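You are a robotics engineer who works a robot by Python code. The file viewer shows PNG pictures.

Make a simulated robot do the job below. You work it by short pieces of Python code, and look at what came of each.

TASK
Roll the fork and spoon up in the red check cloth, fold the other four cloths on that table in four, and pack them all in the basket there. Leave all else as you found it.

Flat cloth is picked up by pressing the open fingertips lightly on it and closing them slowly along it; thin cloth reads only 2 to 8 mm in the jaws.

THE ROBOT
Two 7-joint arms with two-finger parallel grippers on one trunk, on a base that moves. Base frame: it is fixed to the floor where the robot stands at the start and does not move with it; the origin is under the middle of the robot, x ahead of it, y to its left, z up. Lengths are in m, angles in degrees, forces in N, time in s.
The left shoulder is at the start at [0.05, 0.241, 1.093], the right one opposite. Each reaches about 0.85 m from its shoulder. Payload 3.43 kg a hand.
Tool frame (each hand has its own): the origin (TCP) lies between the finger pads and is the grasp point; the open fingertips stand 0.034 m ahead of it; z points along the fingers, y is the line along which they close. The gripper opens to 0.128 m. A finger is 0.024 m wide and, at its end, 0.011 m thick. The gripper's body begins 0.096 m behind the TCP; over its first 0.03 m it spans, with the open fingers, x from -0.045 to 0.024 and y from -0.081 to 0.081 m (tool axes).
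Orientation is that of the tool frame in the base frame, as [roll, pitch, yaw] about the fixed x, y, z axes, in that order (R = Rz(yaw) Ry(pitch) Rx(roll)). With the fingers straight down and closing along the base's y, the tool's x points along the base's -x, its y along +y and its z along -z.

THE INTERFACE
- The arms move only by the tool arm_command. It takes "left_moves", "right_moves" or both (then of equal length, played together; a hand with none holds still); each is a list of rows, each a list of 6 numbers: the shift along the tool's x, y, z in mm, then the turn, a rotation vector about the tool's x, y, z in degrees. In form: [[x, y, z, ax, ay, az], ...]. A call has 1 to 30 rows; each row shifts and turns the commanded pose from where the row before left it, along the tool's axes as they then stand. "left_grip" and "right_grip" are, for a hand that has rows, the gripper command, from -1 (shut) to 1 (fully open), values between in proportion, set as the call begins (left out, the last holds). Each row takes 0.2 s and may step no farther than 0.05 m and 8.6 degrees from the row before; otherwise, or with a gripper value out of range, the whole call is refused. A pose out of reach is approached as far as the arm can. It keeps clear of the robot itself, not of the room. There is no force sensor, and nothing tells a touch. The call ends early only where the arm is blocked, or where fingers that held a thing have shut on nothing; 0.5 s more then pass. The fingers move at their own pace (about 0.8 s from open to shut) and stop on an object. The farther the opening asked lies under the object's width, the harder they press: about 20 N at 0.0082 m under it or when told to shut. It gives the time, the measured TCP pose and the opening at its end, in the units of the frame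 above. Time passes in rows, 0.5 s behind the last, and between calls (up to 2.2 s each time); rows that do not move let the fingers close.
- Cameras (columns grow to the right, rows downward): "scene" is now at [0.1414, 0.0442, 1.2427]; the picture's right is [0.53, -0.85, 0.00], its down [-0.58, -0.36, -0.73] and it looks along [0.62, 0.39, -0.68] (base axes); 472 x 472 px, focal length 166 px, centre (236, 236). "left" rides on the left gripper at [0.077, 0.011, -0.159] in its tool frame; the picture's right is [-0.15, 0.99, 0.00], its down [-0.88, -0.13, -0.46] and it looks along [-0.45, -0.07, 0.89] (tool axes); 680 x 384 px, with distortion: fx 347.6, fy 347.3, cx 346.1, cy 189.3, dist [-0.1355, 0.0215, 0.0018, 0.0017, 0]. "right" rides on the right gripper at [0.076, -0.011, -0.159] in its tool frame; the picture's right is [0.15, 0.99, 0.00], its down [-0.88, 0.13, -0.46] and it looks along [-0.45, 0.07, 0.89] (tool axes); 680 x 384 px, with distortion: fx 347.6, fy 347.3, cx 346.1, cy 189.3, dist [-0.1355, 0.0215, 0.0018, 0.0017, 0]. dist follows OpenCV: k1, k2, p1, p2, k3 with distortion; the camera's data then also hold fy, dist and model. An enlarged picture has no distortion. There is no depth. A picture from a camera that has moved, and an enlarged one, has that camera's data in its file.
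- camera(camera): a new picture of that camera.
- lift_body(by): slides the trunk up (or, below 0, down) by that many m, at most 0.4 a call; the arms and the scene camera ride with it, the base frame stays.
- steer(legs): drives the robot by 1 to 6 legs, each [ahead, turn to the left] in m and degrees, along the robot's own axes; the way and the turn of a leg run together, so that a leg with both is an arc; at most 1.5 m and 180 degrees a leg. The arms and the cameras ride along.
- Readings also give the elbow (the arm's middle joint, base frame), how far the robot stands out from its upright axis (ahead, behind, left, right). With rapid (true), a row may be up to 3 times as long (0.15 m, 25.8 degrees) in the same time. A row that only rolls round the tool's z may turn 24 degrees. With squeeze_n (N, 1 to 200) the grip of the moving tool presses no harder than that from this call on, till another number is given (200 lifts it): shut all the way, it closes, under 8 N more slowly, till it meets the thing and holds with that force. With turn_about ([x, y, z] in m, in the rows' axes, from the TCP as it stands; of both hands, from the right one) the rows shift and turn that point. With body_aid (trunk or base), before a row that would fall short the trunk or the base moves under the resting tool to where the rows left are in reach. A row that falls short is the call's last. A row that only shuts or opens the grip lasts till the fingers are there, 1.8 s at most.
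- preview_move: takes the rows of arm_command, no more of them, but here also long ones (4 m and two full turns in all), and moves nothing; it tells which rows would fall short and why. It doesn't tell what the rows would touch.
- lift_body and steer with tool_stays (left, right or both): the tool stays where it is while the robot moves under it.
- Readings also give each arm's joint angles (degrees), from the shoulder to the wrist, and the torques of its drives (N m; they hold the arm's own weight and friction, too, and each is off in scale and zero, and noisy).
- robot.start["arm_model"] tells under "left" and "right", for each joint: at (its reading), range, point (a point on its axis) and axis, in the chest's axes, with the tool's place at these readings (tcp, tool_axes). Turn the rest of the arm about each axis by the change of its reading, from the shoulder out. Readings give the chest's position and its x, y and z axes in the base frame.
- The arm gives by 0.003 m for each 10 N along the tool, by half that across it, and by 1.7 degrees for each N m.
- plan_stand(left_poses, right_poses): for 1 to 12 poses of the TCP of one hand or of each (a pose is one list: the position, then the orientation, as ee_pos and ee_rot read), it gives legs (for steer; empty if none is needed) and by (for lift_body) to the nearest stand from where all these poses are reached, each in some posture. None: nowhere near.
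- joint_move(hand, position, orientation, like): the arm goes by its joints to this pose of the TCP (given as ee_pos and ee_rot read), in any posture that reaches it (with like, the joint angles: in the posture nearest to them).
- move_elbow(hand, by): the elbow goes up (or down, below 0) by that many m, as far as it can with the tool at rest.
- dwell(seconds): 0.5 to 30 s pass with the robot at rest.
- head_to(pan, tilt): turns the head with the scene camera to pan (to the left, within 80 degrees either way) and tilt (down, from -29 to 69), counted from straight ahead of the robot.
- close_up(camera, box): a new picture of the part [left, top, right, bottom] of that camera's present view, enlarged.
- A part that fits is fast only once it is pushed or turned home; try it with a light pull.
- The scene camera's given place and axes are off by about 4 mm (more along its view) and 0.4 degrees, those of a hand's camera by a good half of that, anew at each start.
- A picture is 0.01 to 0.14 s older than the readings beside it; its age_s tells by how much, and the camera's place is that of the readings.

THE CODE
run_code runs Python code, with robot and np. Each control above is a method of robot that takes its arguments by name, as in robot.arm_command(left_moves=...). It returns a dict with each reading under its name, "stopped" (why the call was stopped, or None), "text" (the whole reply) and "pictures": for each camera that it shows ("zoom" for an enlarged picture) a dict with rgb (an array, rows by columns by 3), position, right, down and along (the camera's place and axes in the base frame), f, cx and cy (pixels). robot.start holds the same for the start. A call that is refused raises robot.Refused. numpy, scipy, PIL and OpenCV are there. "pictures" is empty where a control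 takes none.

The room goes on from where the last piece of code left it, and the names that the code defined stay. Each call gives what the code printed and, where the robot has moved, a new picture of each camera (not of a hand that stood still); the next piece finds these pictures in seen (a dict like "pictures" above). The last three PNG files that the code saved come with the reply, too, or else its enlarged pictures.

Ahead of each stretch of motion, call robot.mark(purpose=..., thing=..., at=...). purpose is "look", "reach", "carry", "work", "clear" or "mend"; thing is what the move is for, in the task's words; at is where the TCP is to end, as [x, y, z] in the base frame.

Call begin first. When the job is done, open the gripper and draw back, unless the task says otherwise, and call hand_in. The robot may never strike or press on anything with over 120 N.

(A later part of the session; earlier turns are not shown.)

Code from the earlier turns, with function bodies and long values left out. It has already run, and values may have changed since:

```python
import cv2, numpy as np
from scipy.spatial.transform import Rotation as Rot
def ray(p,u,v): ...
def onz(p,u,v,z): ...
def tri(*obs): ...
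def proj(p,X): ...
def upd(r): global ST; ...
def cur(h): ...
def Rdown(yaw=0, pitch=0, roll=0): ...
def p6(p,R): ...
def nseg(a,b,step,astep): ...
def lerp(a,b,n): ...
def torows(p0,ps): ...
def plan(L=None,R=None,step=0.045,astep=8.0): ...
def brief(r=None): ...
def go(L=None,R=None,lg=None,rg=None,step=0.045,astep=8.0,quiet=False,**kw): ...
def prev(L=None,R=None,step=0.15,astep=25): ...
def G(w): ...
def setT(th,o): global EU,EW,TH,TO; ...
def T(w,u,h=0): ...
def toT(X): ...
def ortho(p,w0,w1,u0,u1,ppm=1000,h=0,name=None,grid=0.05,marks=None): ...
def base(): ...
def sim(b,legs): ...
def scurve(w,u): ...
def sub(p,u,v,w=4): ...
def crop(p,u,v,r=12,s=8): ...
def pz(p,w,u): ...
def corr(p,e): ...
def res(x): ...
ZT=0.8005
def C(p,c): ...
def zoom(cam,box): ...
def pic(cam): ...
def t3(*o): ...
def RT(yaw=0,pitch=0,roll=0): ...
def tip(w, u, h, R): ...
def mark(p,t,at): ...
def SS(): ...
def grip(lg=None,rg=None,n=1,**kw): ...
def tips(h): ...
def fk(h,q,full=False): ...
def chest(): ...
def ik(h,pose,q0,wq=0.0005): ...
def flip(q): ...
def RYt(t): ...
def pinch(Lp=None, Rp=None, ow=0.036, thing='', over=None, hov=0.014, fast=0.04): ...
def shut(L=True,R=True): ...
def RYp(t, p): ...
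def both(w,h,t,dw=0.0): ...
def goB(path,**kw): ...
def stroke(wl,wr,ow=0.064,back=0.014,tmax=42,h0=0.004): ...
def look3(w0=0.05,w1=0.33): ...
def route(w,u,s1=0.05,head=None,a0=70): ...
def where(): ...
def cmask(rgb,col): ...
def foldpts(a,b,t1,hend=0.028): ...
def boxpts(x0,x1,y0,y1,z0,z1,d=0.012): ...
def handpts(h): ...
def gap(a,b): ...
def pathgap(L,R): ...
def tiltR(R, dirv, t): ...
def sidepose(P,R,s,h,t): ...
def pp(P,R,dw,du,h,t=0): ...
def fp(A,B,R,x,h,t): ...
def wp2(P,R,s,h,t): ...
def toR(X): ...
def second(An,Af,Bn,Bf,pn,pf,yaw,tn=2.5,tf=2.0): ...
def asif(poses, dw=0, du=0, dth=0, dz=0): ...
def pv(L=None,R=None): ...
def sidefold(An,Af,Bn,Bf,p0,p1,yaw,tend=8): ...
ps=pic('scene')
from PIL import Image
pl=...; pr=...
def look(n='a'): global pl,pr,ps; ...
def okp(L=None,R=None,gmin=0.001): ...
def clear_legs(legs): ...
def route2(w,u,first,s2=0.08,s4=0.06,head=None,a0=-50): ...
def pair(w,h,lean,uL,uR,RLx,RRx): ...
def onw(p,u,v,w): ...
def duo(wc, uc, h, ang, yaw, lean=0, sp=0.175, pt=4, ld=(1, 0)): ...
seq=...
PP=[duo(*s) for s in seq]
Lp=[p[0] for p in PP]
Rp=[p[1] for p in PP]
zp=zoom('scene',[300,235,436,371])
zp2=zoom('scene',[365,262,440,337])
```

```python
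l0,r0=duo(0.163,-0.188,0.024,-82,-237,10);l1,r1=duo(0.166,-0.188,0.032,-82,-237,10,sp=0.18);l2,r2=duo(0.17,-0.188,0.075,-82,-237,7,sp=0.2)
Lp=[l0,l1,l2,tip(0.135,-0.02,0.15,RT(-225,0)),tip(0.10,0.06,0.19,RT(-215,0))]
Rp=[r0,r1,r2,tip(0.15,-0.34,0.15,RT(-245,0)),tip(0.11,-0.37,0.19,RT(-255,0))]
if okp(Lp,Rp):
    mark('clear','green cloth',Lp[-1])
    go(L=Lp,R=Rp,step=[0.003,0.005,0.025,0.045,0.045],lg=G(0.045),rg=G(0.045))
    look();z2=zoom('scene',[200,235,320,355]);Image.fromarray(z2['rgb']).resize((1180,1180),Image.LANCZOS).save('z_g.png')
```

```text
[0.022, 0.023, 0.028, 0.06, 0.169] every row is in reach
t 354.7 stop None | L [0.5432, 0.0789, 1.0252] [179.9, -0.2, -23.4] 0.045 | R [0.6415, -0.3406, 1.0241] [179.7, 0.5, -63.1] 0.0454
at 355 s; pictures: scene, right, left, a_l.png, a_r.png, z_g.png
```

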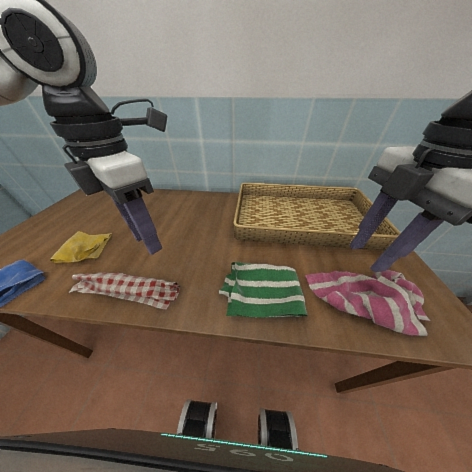

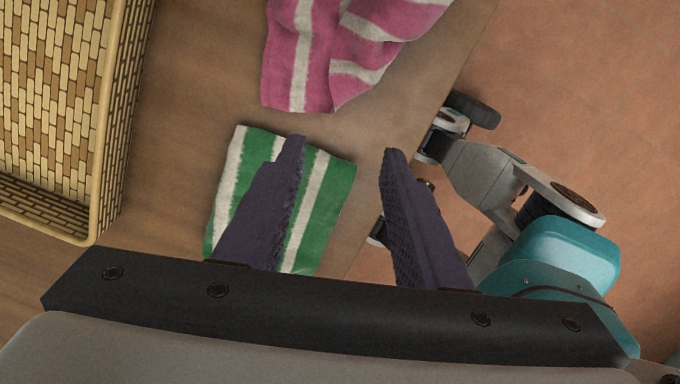

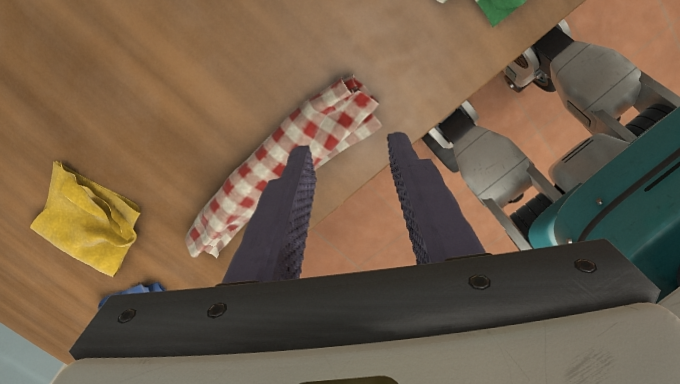

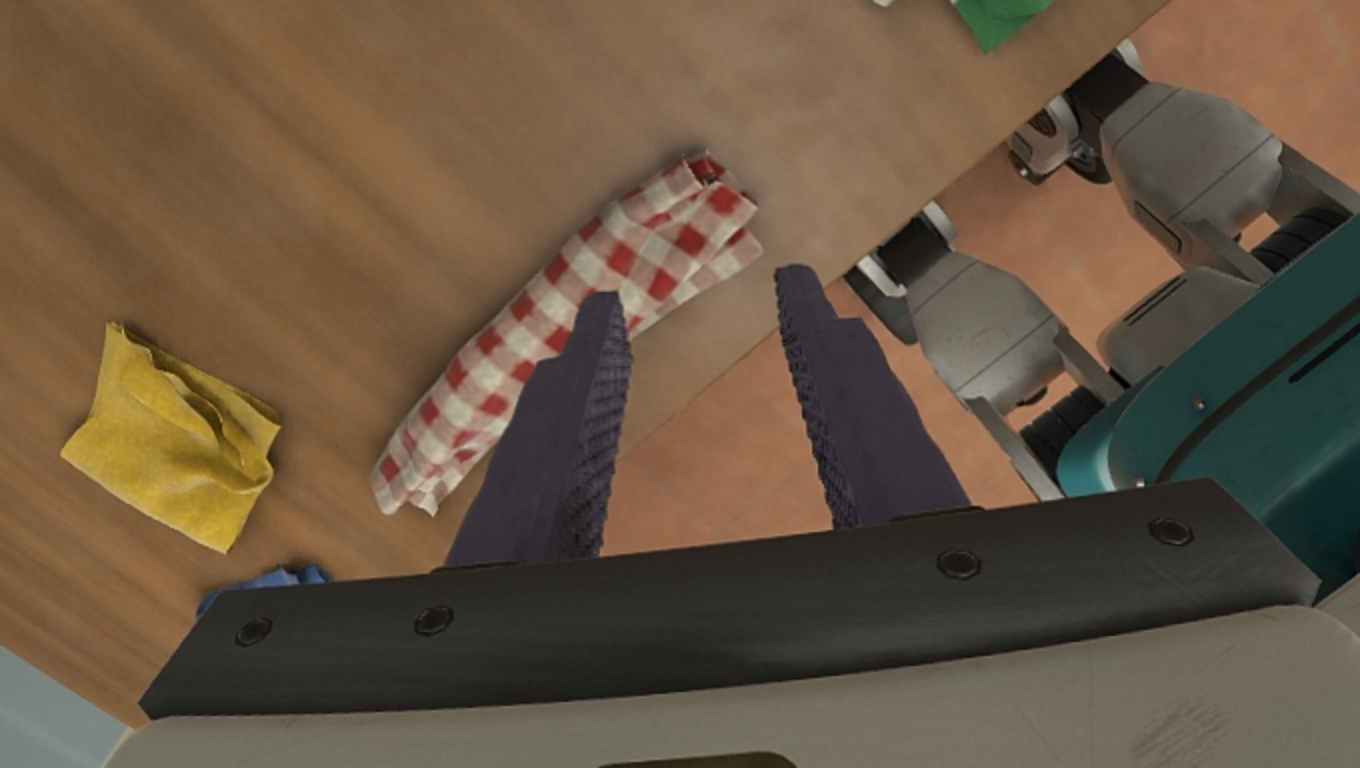

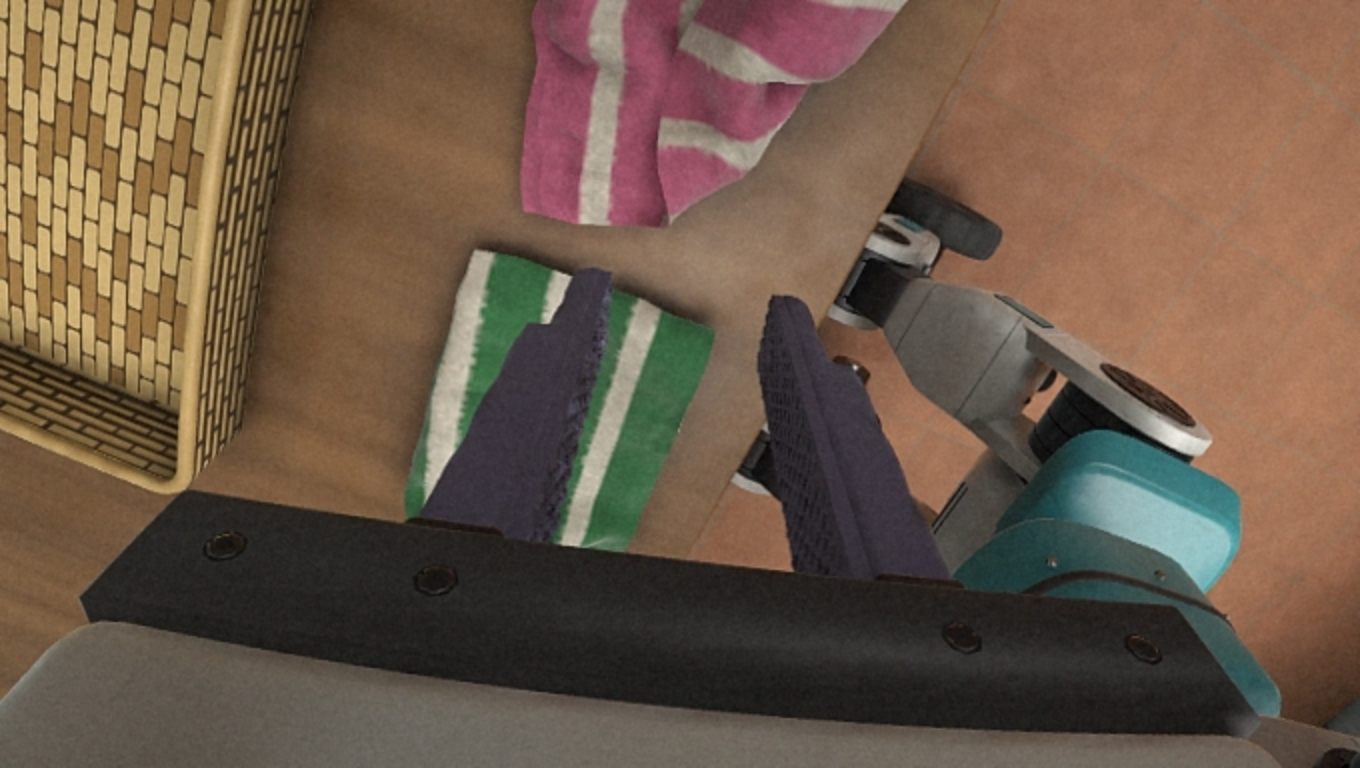

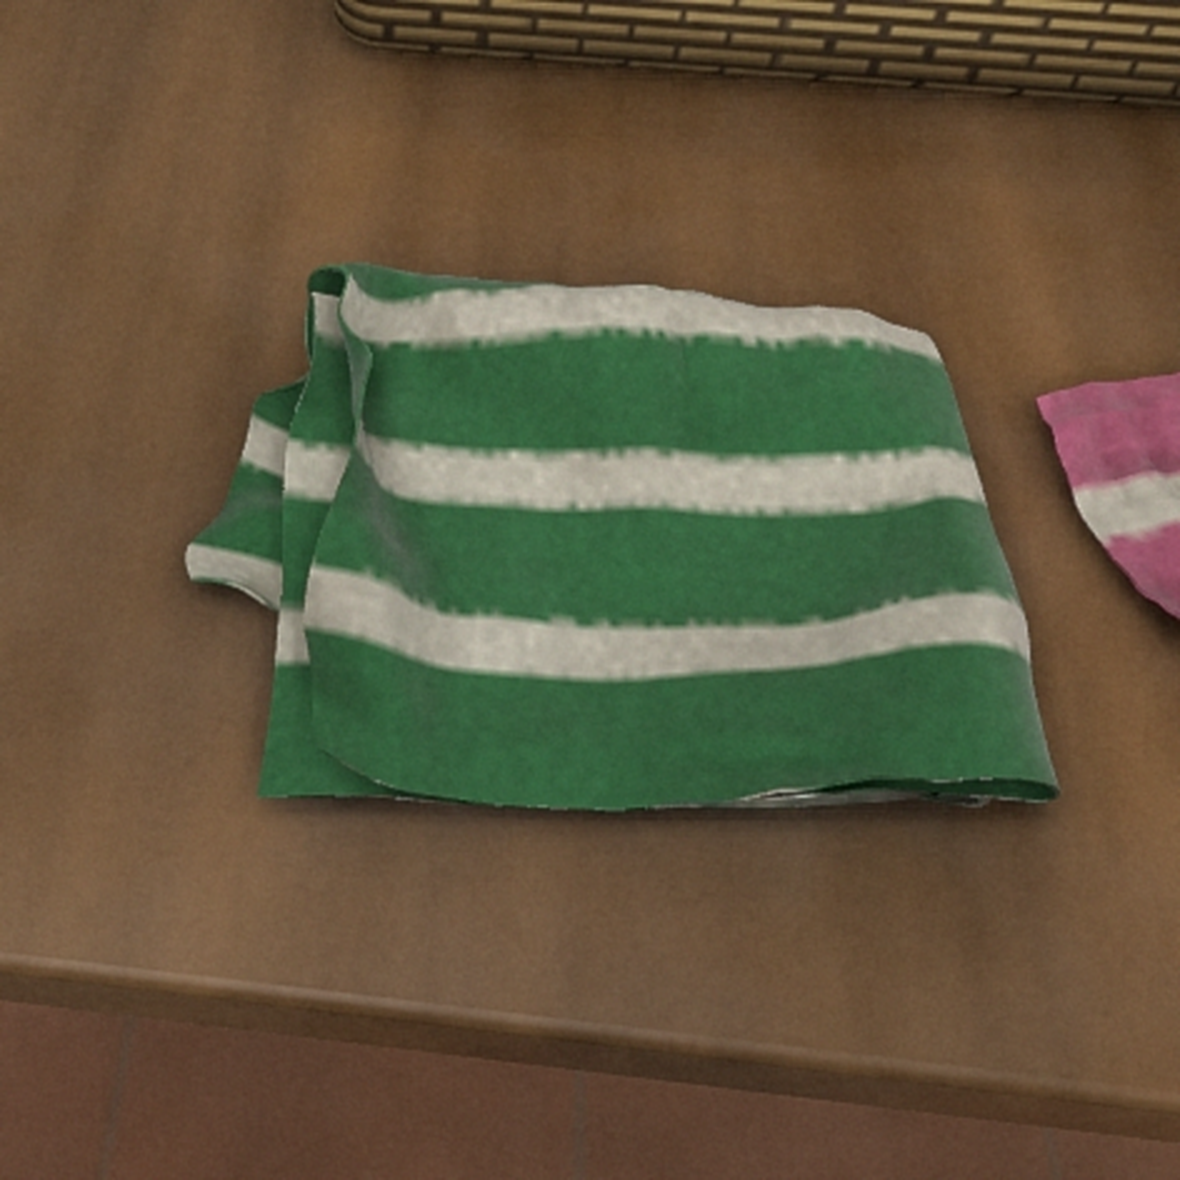

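```python
def campose(p,h,pos,rot):
    p0,R0=cur(h);R1=Rot.from_euler('xyz',rot,degrees=True);D=R1*R0.inv();q=dict(p)
    q['position']=np.array(pos)+D.apply(np.array(p['position'])-p0)
    for k_ in('right','down','along'): q[k_]=D.apply(np.array(p[k_]))
    return q
q=campose(pr,'right',[0.6106,-0.2521,1.1526],[-179.9,0.0,46.6])
for nm,uv in dict(bar_foot=(567,270),bar2=(660,205),wallbase=(650,165),corner=(679,380),mid=(450,295)).items(): print(nm,toT(onz(q,*uv,0.0))[:2])
for uv in((679,0),(500,0),(679,190),(679,350)): print(uv,toT(onz(pr,*uv,0.0))[:2])
ortho([pr,ps],-1.6,0.8,-2.0,0.6,ppm=350,h=-ZT,grid=0.2,name='o.png');
ortho([z2],0.0,0.25,-0.34,-0.04,ppm=2500,h=0.008,name='z_g.png');
```

```text
bar_foot [ 0.1109 -1.83  ]
bar2 [ 0.6618 -1.8561]
wallbase [ 0.7102 -1.6011]
corner [ 0.2211 -3.6197]
mid [-0.4086 -1.4909]
(679, 0) [-0.8647 -1.0187]
(500, 0) [-0.2844 -0.696 ]
(679, 190) [-1.4591 -0.4671]
(679, 350) [-2.5156  0.3293]
at 355 s; pictures: o.png, z_g.png
```

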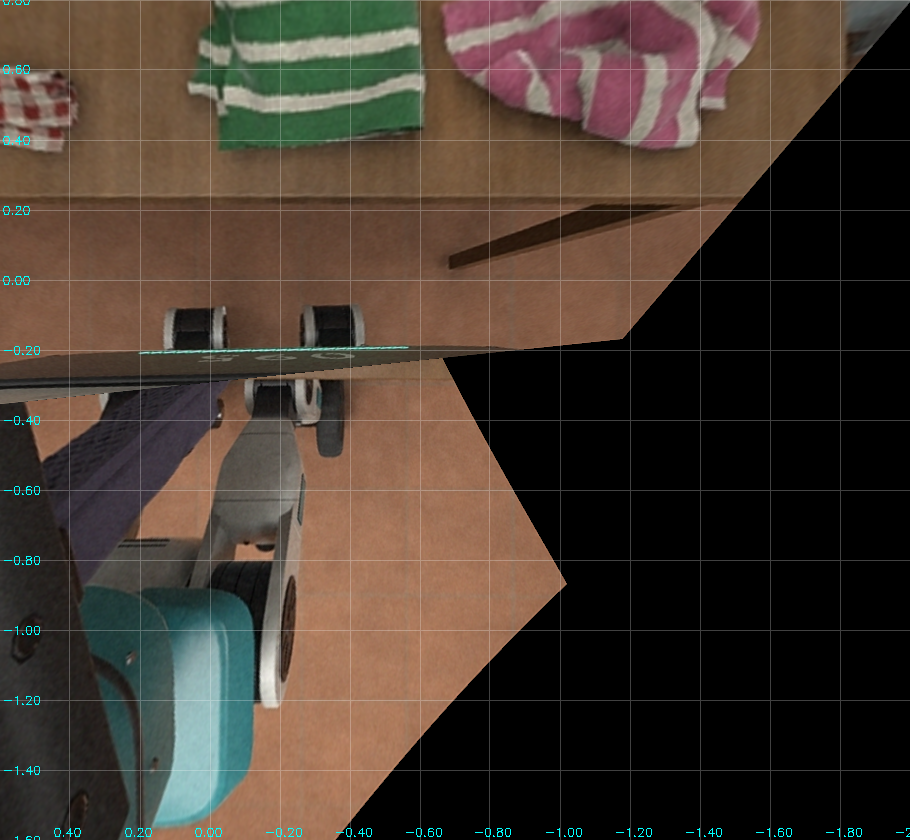

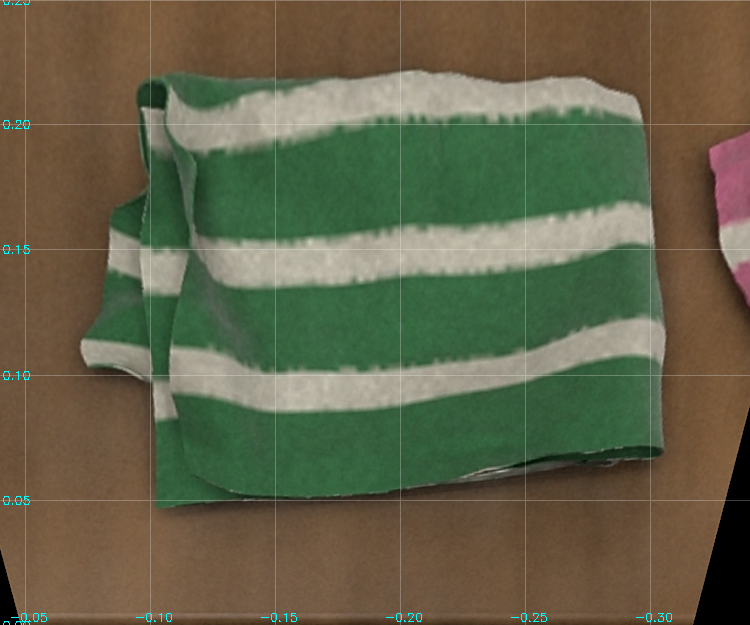

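```python
legs=route(-0.285,-0.465,s1=0.02,a0=90);print(legs)
mark('reach','pink cloth',T(0.1,-0.68,0.22))
r=upd(robot.steer(legs=legs));print(r['stopped']);where();brief()
look();zp=zoom('scene',[180,230,340,390]);Image.fromarray(zp['rgb']).resize((1416,1416),Image.LANCZOS).save('z_g.png')
```

```text
[[0.02, -96.56749725423573], [0.28611247257245803, 0.0], [0.02, 95.30176426058327]]
None
base [-0.2662 -0.4599] 5.3
t 364.5 stop None | L [0.6013, -0.1967, 1.0246] [179.9, 0.0, -19.0] 0.045 | R [0.7281, -0.6086, 1.0237] [179.8, 0.5, -59.2] 0.0454
at 365 s; pictures: scene, right, left, a_l.png, a_r.png, z_g.png
```

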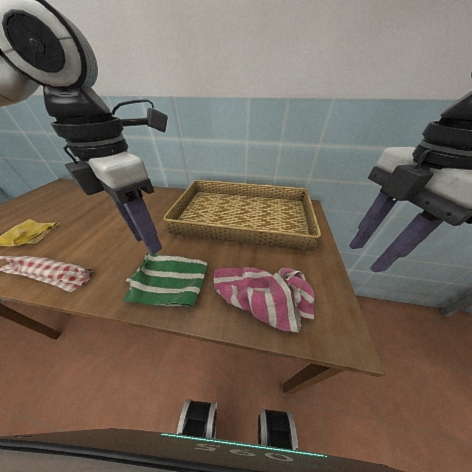

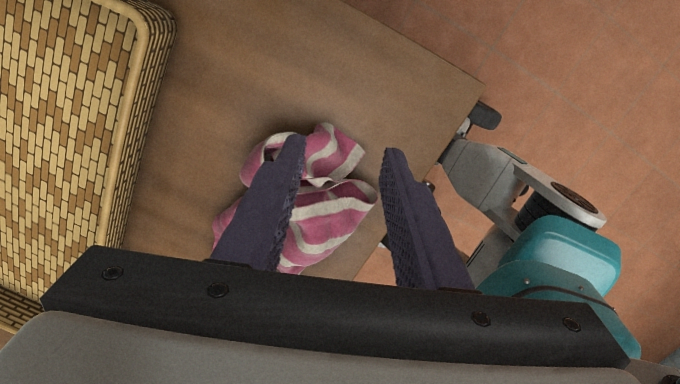

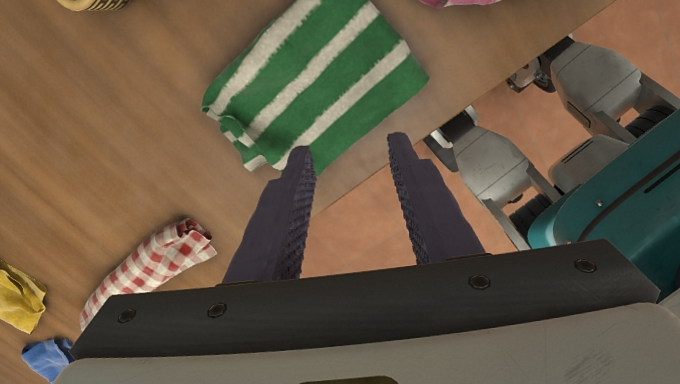

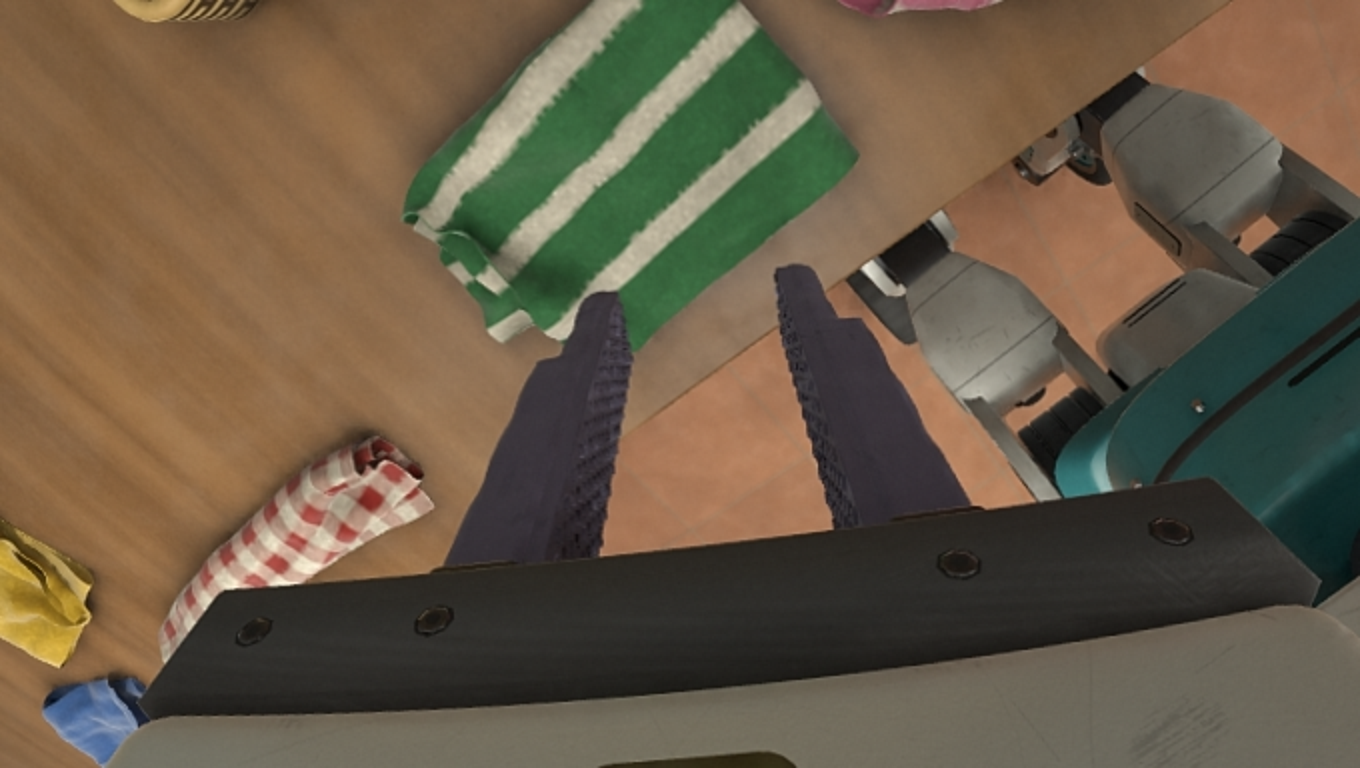

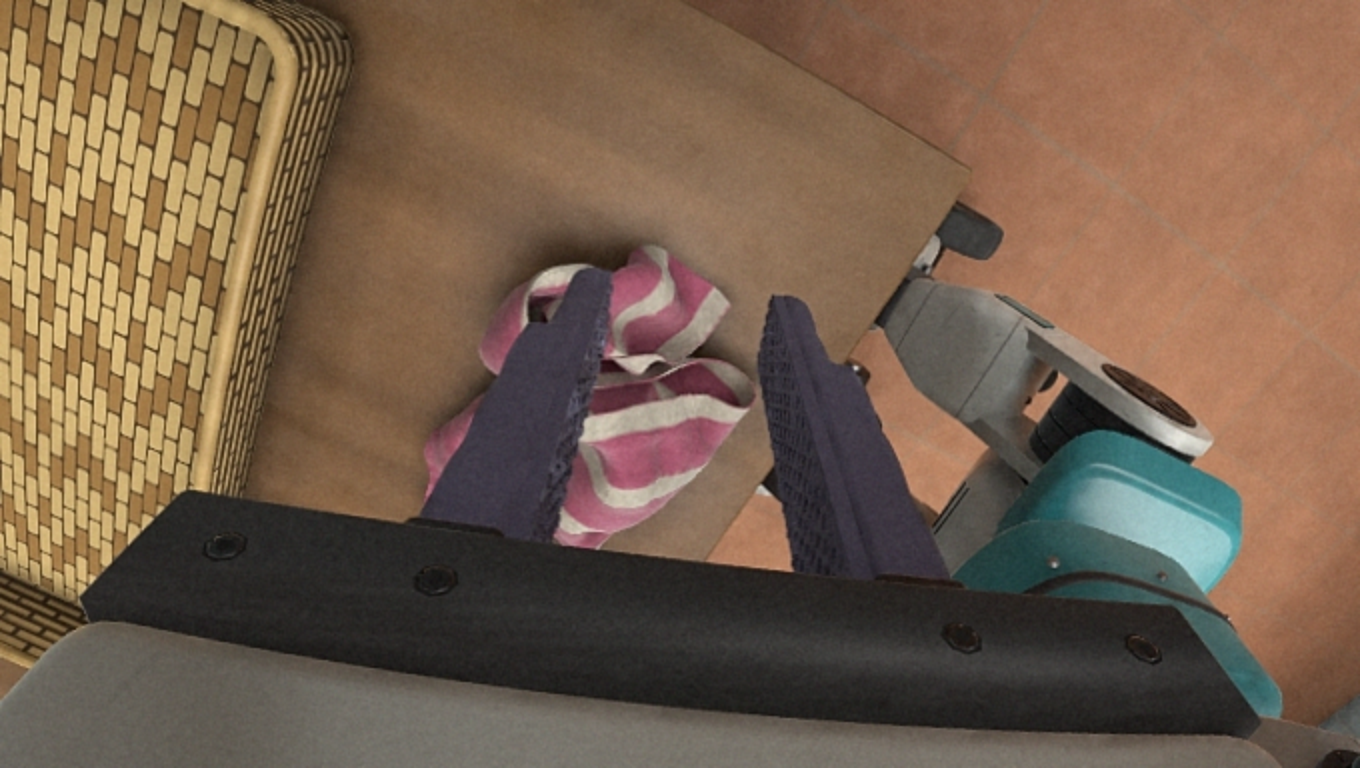

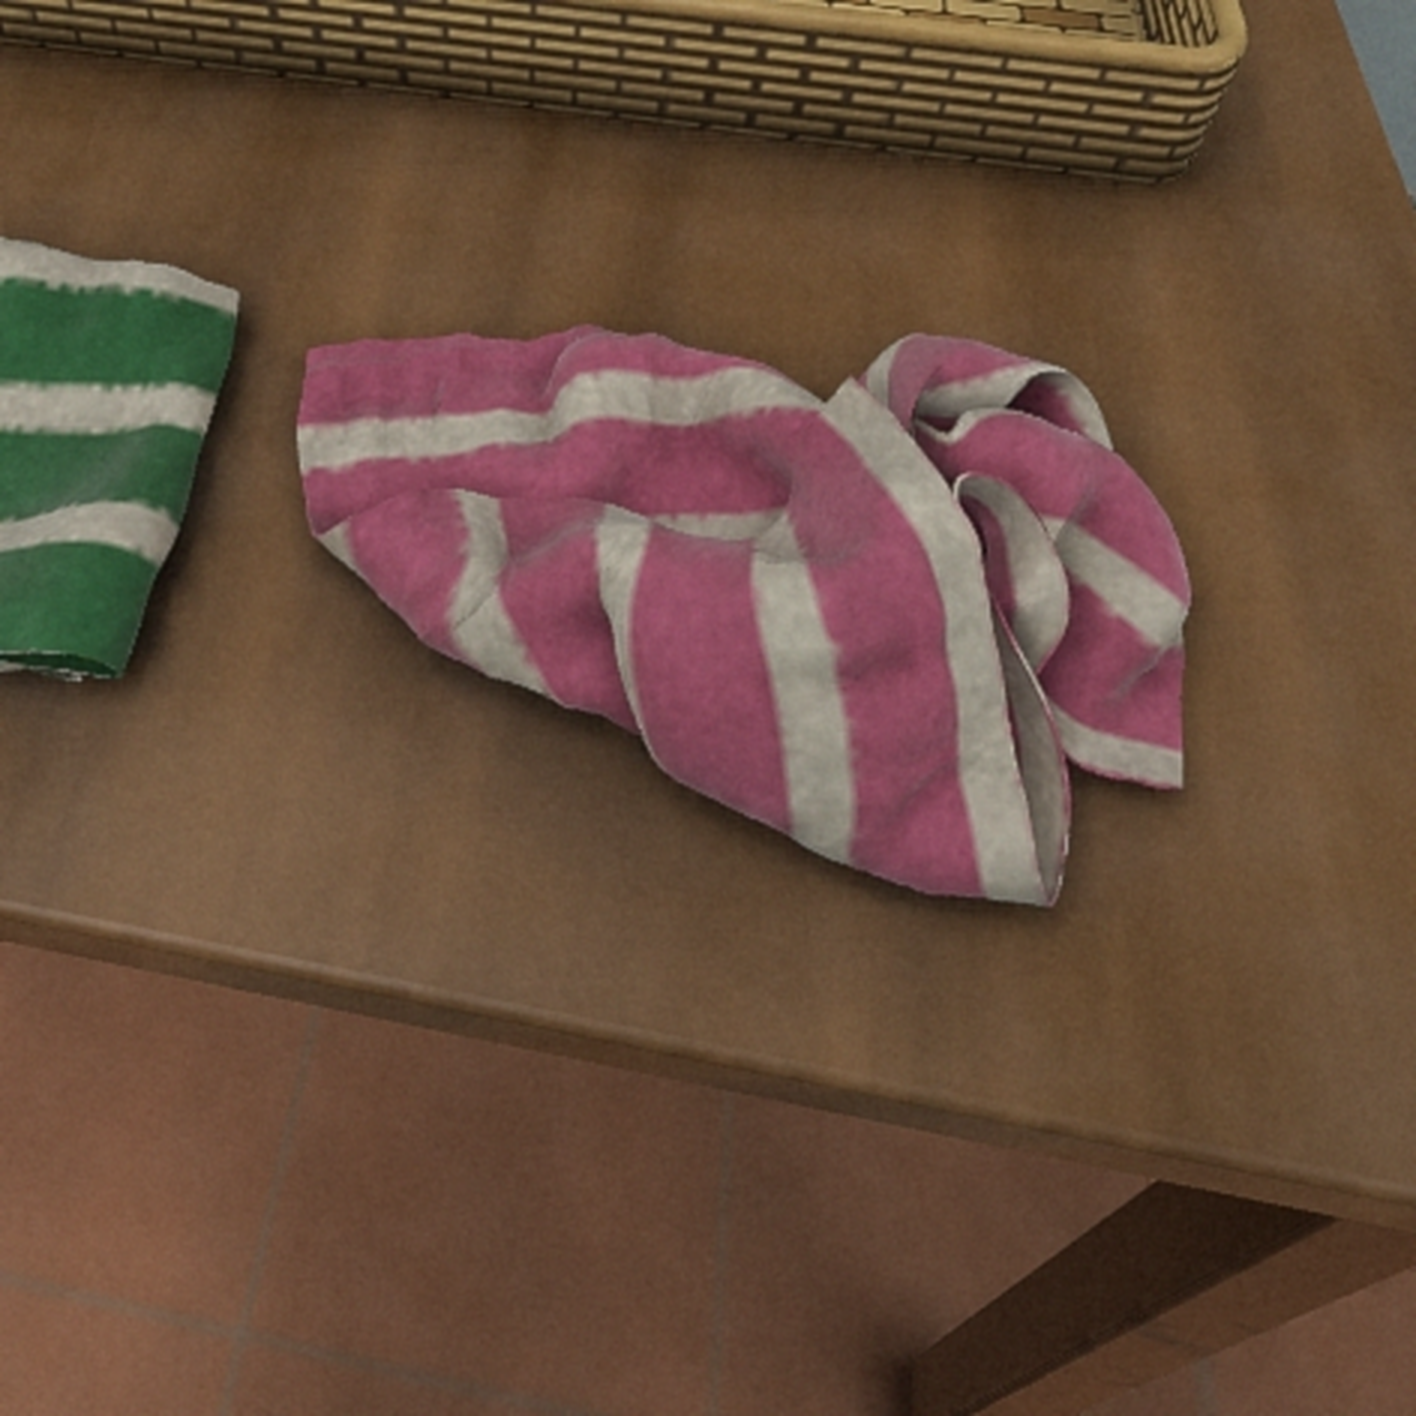

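```python
for nm,a,b in [('K2',(245,222),(851,376)),('cross edge s1 end',(180,290),(822,405)),('cross edge s2 start',(105,458),(790,512)),('K3',(1022,932),(1183,788)),('near fold',(968,1160),(1055,903)),('far lobe',(565,185),(1040,362))]:
    print(nm,t3((zp2,a[0]*0.4,a[1]*0.4),(zp,b[0]/3,b[1]/3)))
print('K1',toT(onz(zp,307/3,349/3,ZT+0.003)),'s6',toT(onz(zp,297/3,425/3,ZT+0.003)),'long',toT(onz(zp,450/3,336/3,ZT+0.004)),'green',toT(onz(zp,239/3,293/3,ZT+0.01)))
zp3=zoom('scene',[255,260,300,305]);Image.fromarray(zp3['rgb']).resize((1180,1180),Image.LANCZOS).save('z_g.png')
ortho([zp],0.0,0.3,-0.68,-0.26,ppm=2500,h=0.03,name='o.png');
```

```text
K2 (array([ 0.1734, -0.5027,  0.0599]), [0.0, 0.0])
cross edge s1 end (array([ 0.168 , -0.4956,  0.0485]), [0.0012, 0.0012])
cross edge s2 start (array([ 0.1499, -0.4904,  0.0194]), [0.001, 0.001])
K3 (array([ 0.0876, -0.6014,  0.0097]), [0.0002, 0.0002])
near fold (array([ 0.0484, -0.5608,  0.0182]), [0.0, 0.0])
far lobe (array([ 0.186 , -0.5592,  0.0625]), [0.0007, 0.0007])
K1 [ 0.1939 -0.3205  0.003 ] s6 [ 0.1627 -0.3255  0.003 ] long [ 0.2077 -0.3699  0.004 ] green [ 0.2087 -0.2914  0.01  ]
at 365 s; pictures: z_g.png, o.png
```

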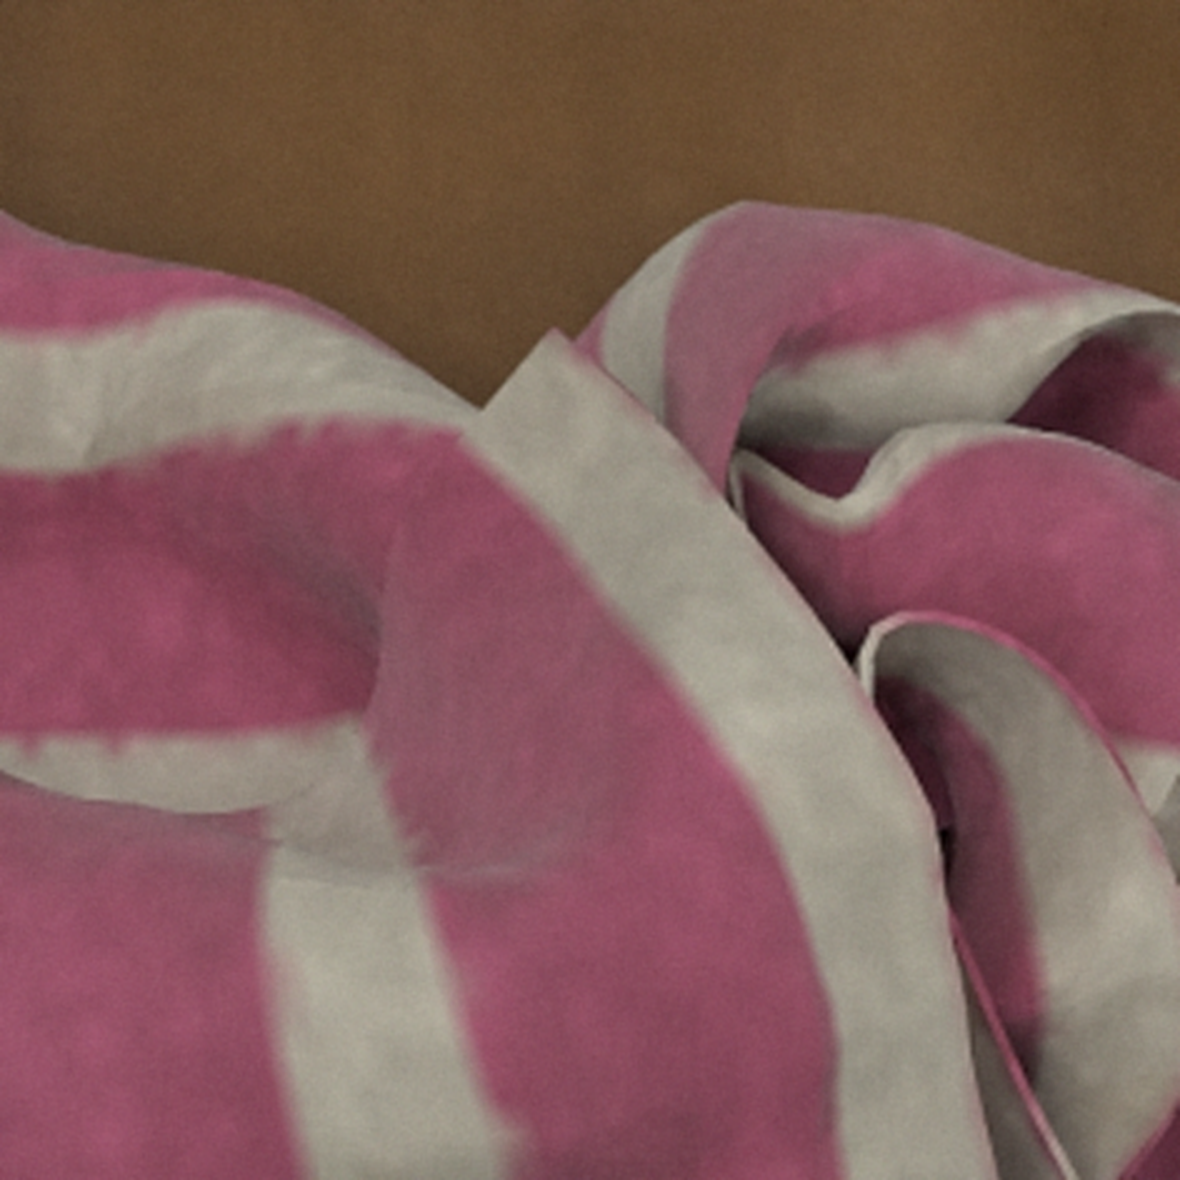

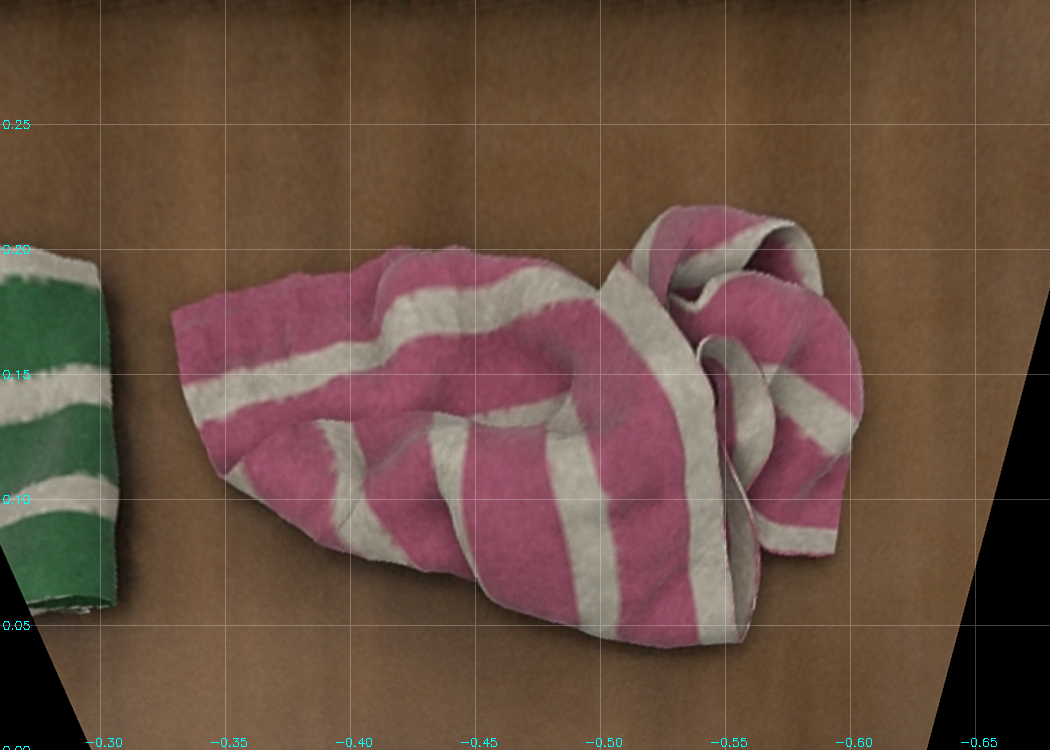

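```python
RLp=RT(-171,0);RRp=RT(-308,0)
Lp=[tip(0.14,-0.27,0.13,RT(-190,0)),tip(0.18,-0.333,0.06,RT(-174,0)),tip(0.186,-0.341,0.03,RLp)]
Rp=[tip(0.125,-0.60,0.16,RT(-280,0)),tip(0.155,-0.515,0.115,RT(-305,0)),tip(0.158,-0.503,0.085,RRp)]
if okp(Lp+[tip(0.186,-0.341,0,RLp)],Rp+[tip(0.158,-0.503,0.04,RRp)]):
    mark('reach','pink cloth',Lp[-1])
    go(L=Lp,R=Rp,step=[0.045,0.04,0.02],lg=G(0.034),rg=G(0.038))
    look();zp3=zoom('scene',[200,245,300,345]);Image.fromarray(zp3['rgb']).resize((1180,1180),Image.LANCZOS).save('z_g.png')
```

```text
[0.173, 0.028, 0.013, 0.013] right hand would fall short: row 5, 6 (row 5: joint 3, 7 at its end (1 is at the shoulder); short by 0.033 m and 3.0 degrees;
at 365 s; pictures: scene
```

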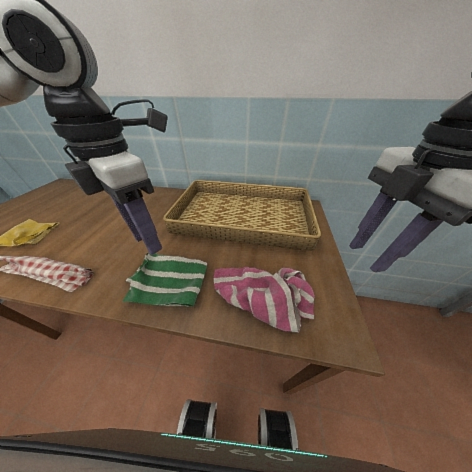

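```python
for y,ln in((-298,0),(-292,0),(-286,0),(-130,0),(-130,12),(-140,12),(-120,12)):
    RRp=tiltR(RT(y,0),(0.3,-1),ln)
    Rp=[tip(0.125,-0.60,0.16,RT((y-250)/2,0)),tip(0.155,-0.515,0.115,RRp),tip(0.158,-0.503,0.085,RRp)]
    print(y,ln,end=' ');okp(Lp+[tip(0.186,-0.341,0,RLp)],Rp+[tip(0.158,-0.503,0.04,RRp)])
```

```text
-298 0 [0.173, 0.035, 0.02, 0.02] every row is in reach
-292 0 [0.173, 0.041, 0.023, 0.023] every row is in reach
-286 0 [0.172, 0.045, 0.027, 0.027] every row is in reach
-130 0 [0.166, 0.033, 0.015, 0.014] every row is in reach
-130 12 [0.166, 0.062, 0.049, 0.047] every row is in reach
-140 12 [0.162, 0.051, 0.037, 0.033] every row is in reach
-120 12 [0.166, 0.065, 0.045, 0.045] every row is in reach
at 365 s; pictures: scene
```

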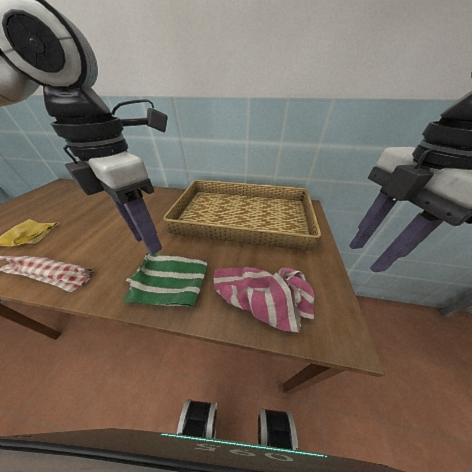

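```python
RRp=RT(-294,0)
Rp=[tip(0.125,-0.60,0.16,RT(-274,0)),tip(0.155,-0.515,0.115,RT(-291,0)),tip(0.158,-0.503,0.085,RRp)]
if okp(Lp,Rp):
    mark('reach','pink cloth',Lp[-1])
    go(L=Lp,R=Rp,step=[0.045,0.04,0.02],lg=G(0.034),rg=G(0.038))
    look();zp3=zoom('scene',[200,245,300,345]);Image.fromarray(zp3['rgb']).resize((1180,1180),Image.LANCZOS).save('z_g.png')
```

```text
[0.173, 0.041, 0.022] every row is in reach
t 366.5 stop None | L [0.7098, -0.2962, 0.8648] [179.9, 0.0, 20.9] 0.034 | R [0.7147, -0.4603, 0.9191] [-179.9, 0.1, -102.2] 0.0386
at 367 s; pictures: scene, right, left, a_l.png, a_r.png, z_g.png
```

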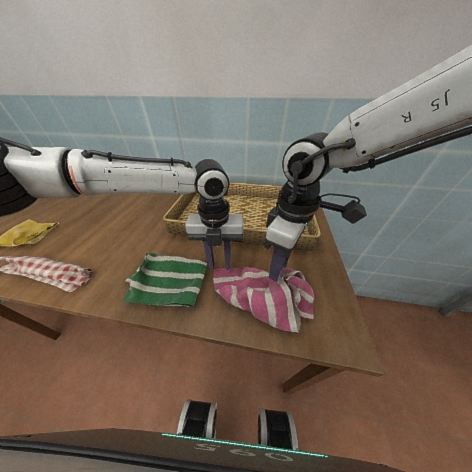

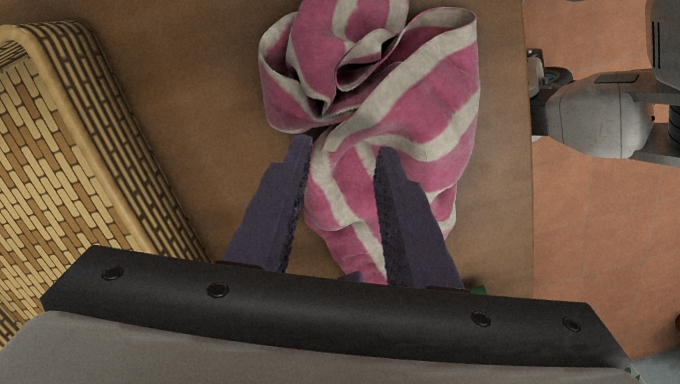

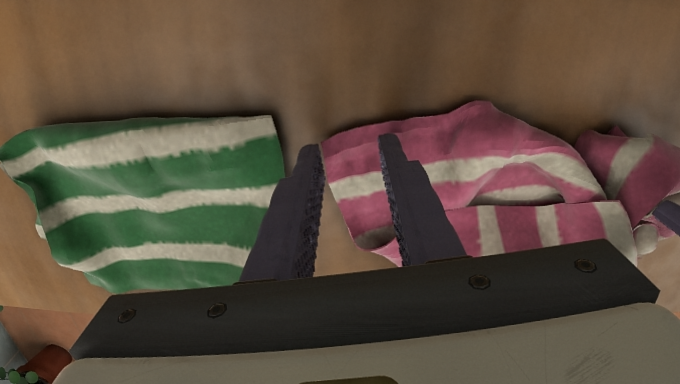

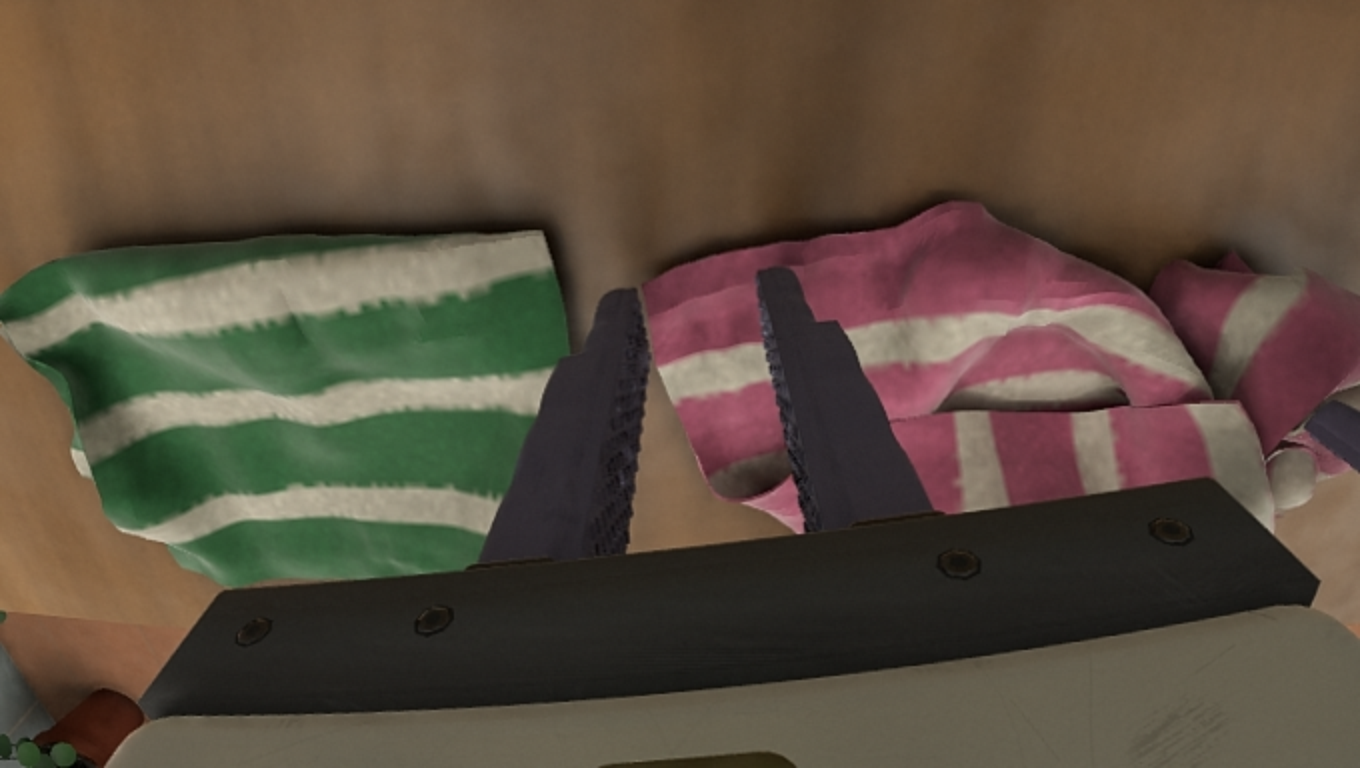

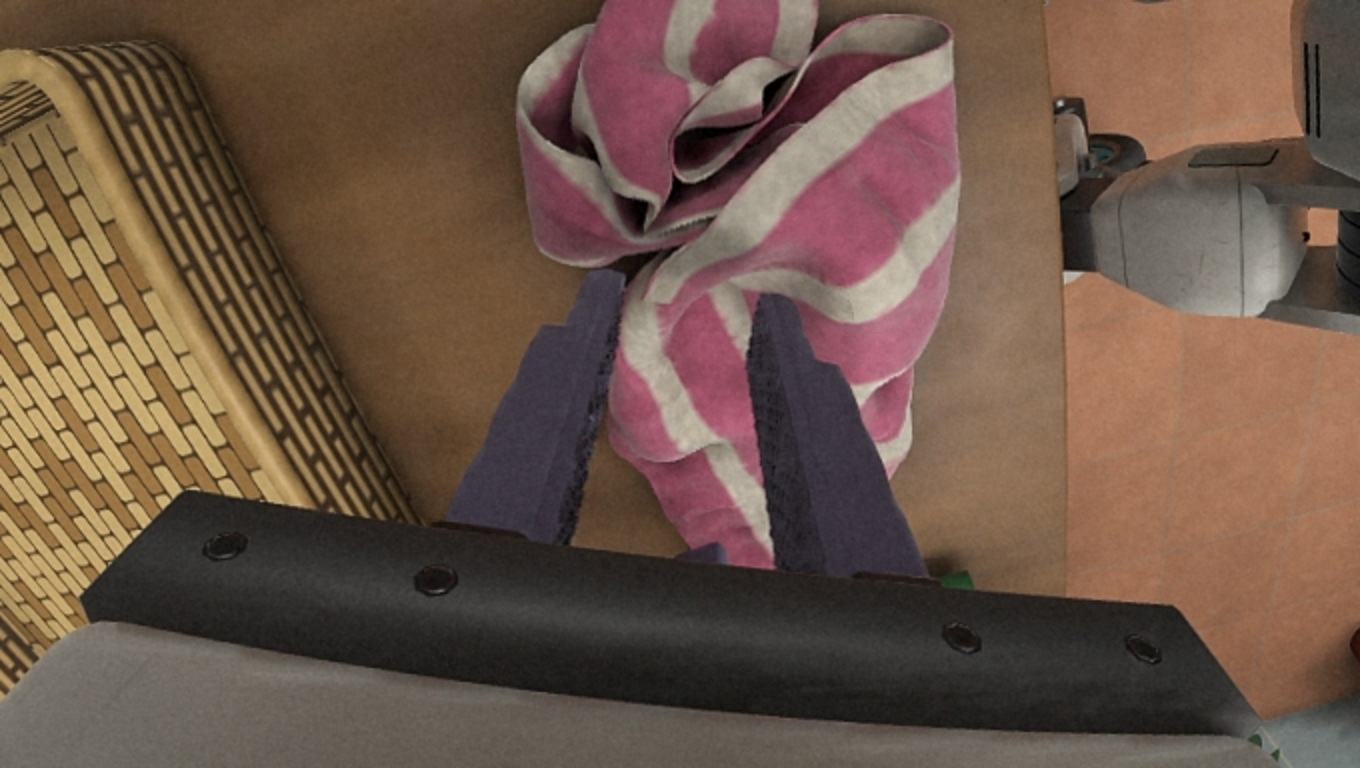

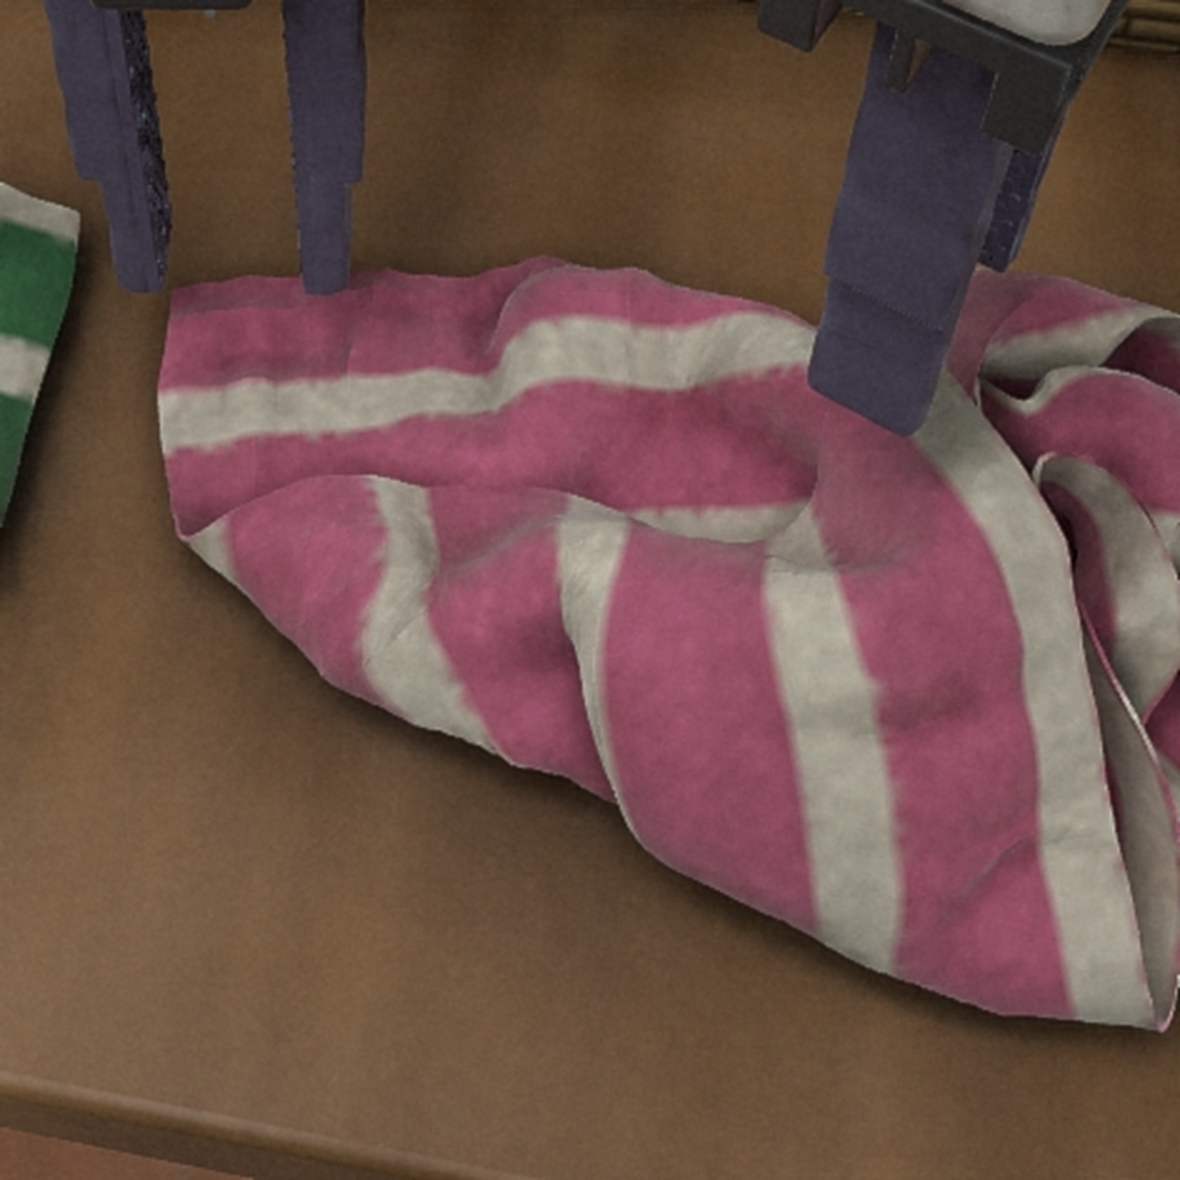

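```python
K2,e=t3((pr,322,150),(zp,851/3,376/3),(zp2,245*0.4,222*0.4));print(K2,e)
K1,e=t3((pl,320,144),(zp3,172*0.4,289*0.4));print(K1,e)
print('ridge',t3((pr,335,146),(zp,822/3,405/3)))
cL=K1[:2]+0.018*np.array([0.158,-0.987])+0.011*np.array([-0.987,-0.158])
cR=K2[:2]+np.array([-0.013,0.0]);hR=K2[2]-0.020
Lp=[tip(cL[0],cL[1],0.012,RLp),tip(cL[0],cL[1],-0.0008,RLp)]
Rp=[tip(cR[0],cR[1],hR+0.012,RRp),tip(cR[0],cR[1],hR,RRp)]
if okp(Lp,Rp) and abs(K2[2]-0.06)<0.006 and abs(K1[2])<0.012:
    mark('reach','pink cloth',Lp[-1])
    go(L=Lp,R=Rp,step=[0.018,0.007],quiet=True);print(tips('left'),tips('right'))
    shut()
    look();zp3=zoom('scene',[200,245,300,345]);Image.fromarray(zp3['rgb']).resize((1180,1180),Image.LANCZOS).save('z_g.png')
```

```text
[ 0.1736 -0.5027  0.0598] [0.0002, 0.0, 0.0001]
[ 0.1882 -0.3235  0.0113] [0.0005, 0.0005]
ridge (array([ 0.1675, -0.4972,  0.0486]), [0.0023, 0.0023])
[0.017, 0.017] every row is in reach
[ 0.1793 -0.3424  0.0012] [ 0.1598 -0.5028  0.0405]
t 371.0 stop None | L [0.7034, -0.2985, 0.8359] [-179.9, -0.2, 20.7] 0.0112 | R [0.7167, -0.4591, 0.8746] [180.0, 0.1, -102.2] 0.0023
at 371 s; pictures: scene, right, left, a_l.png, a_r.png, z_g.png
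```

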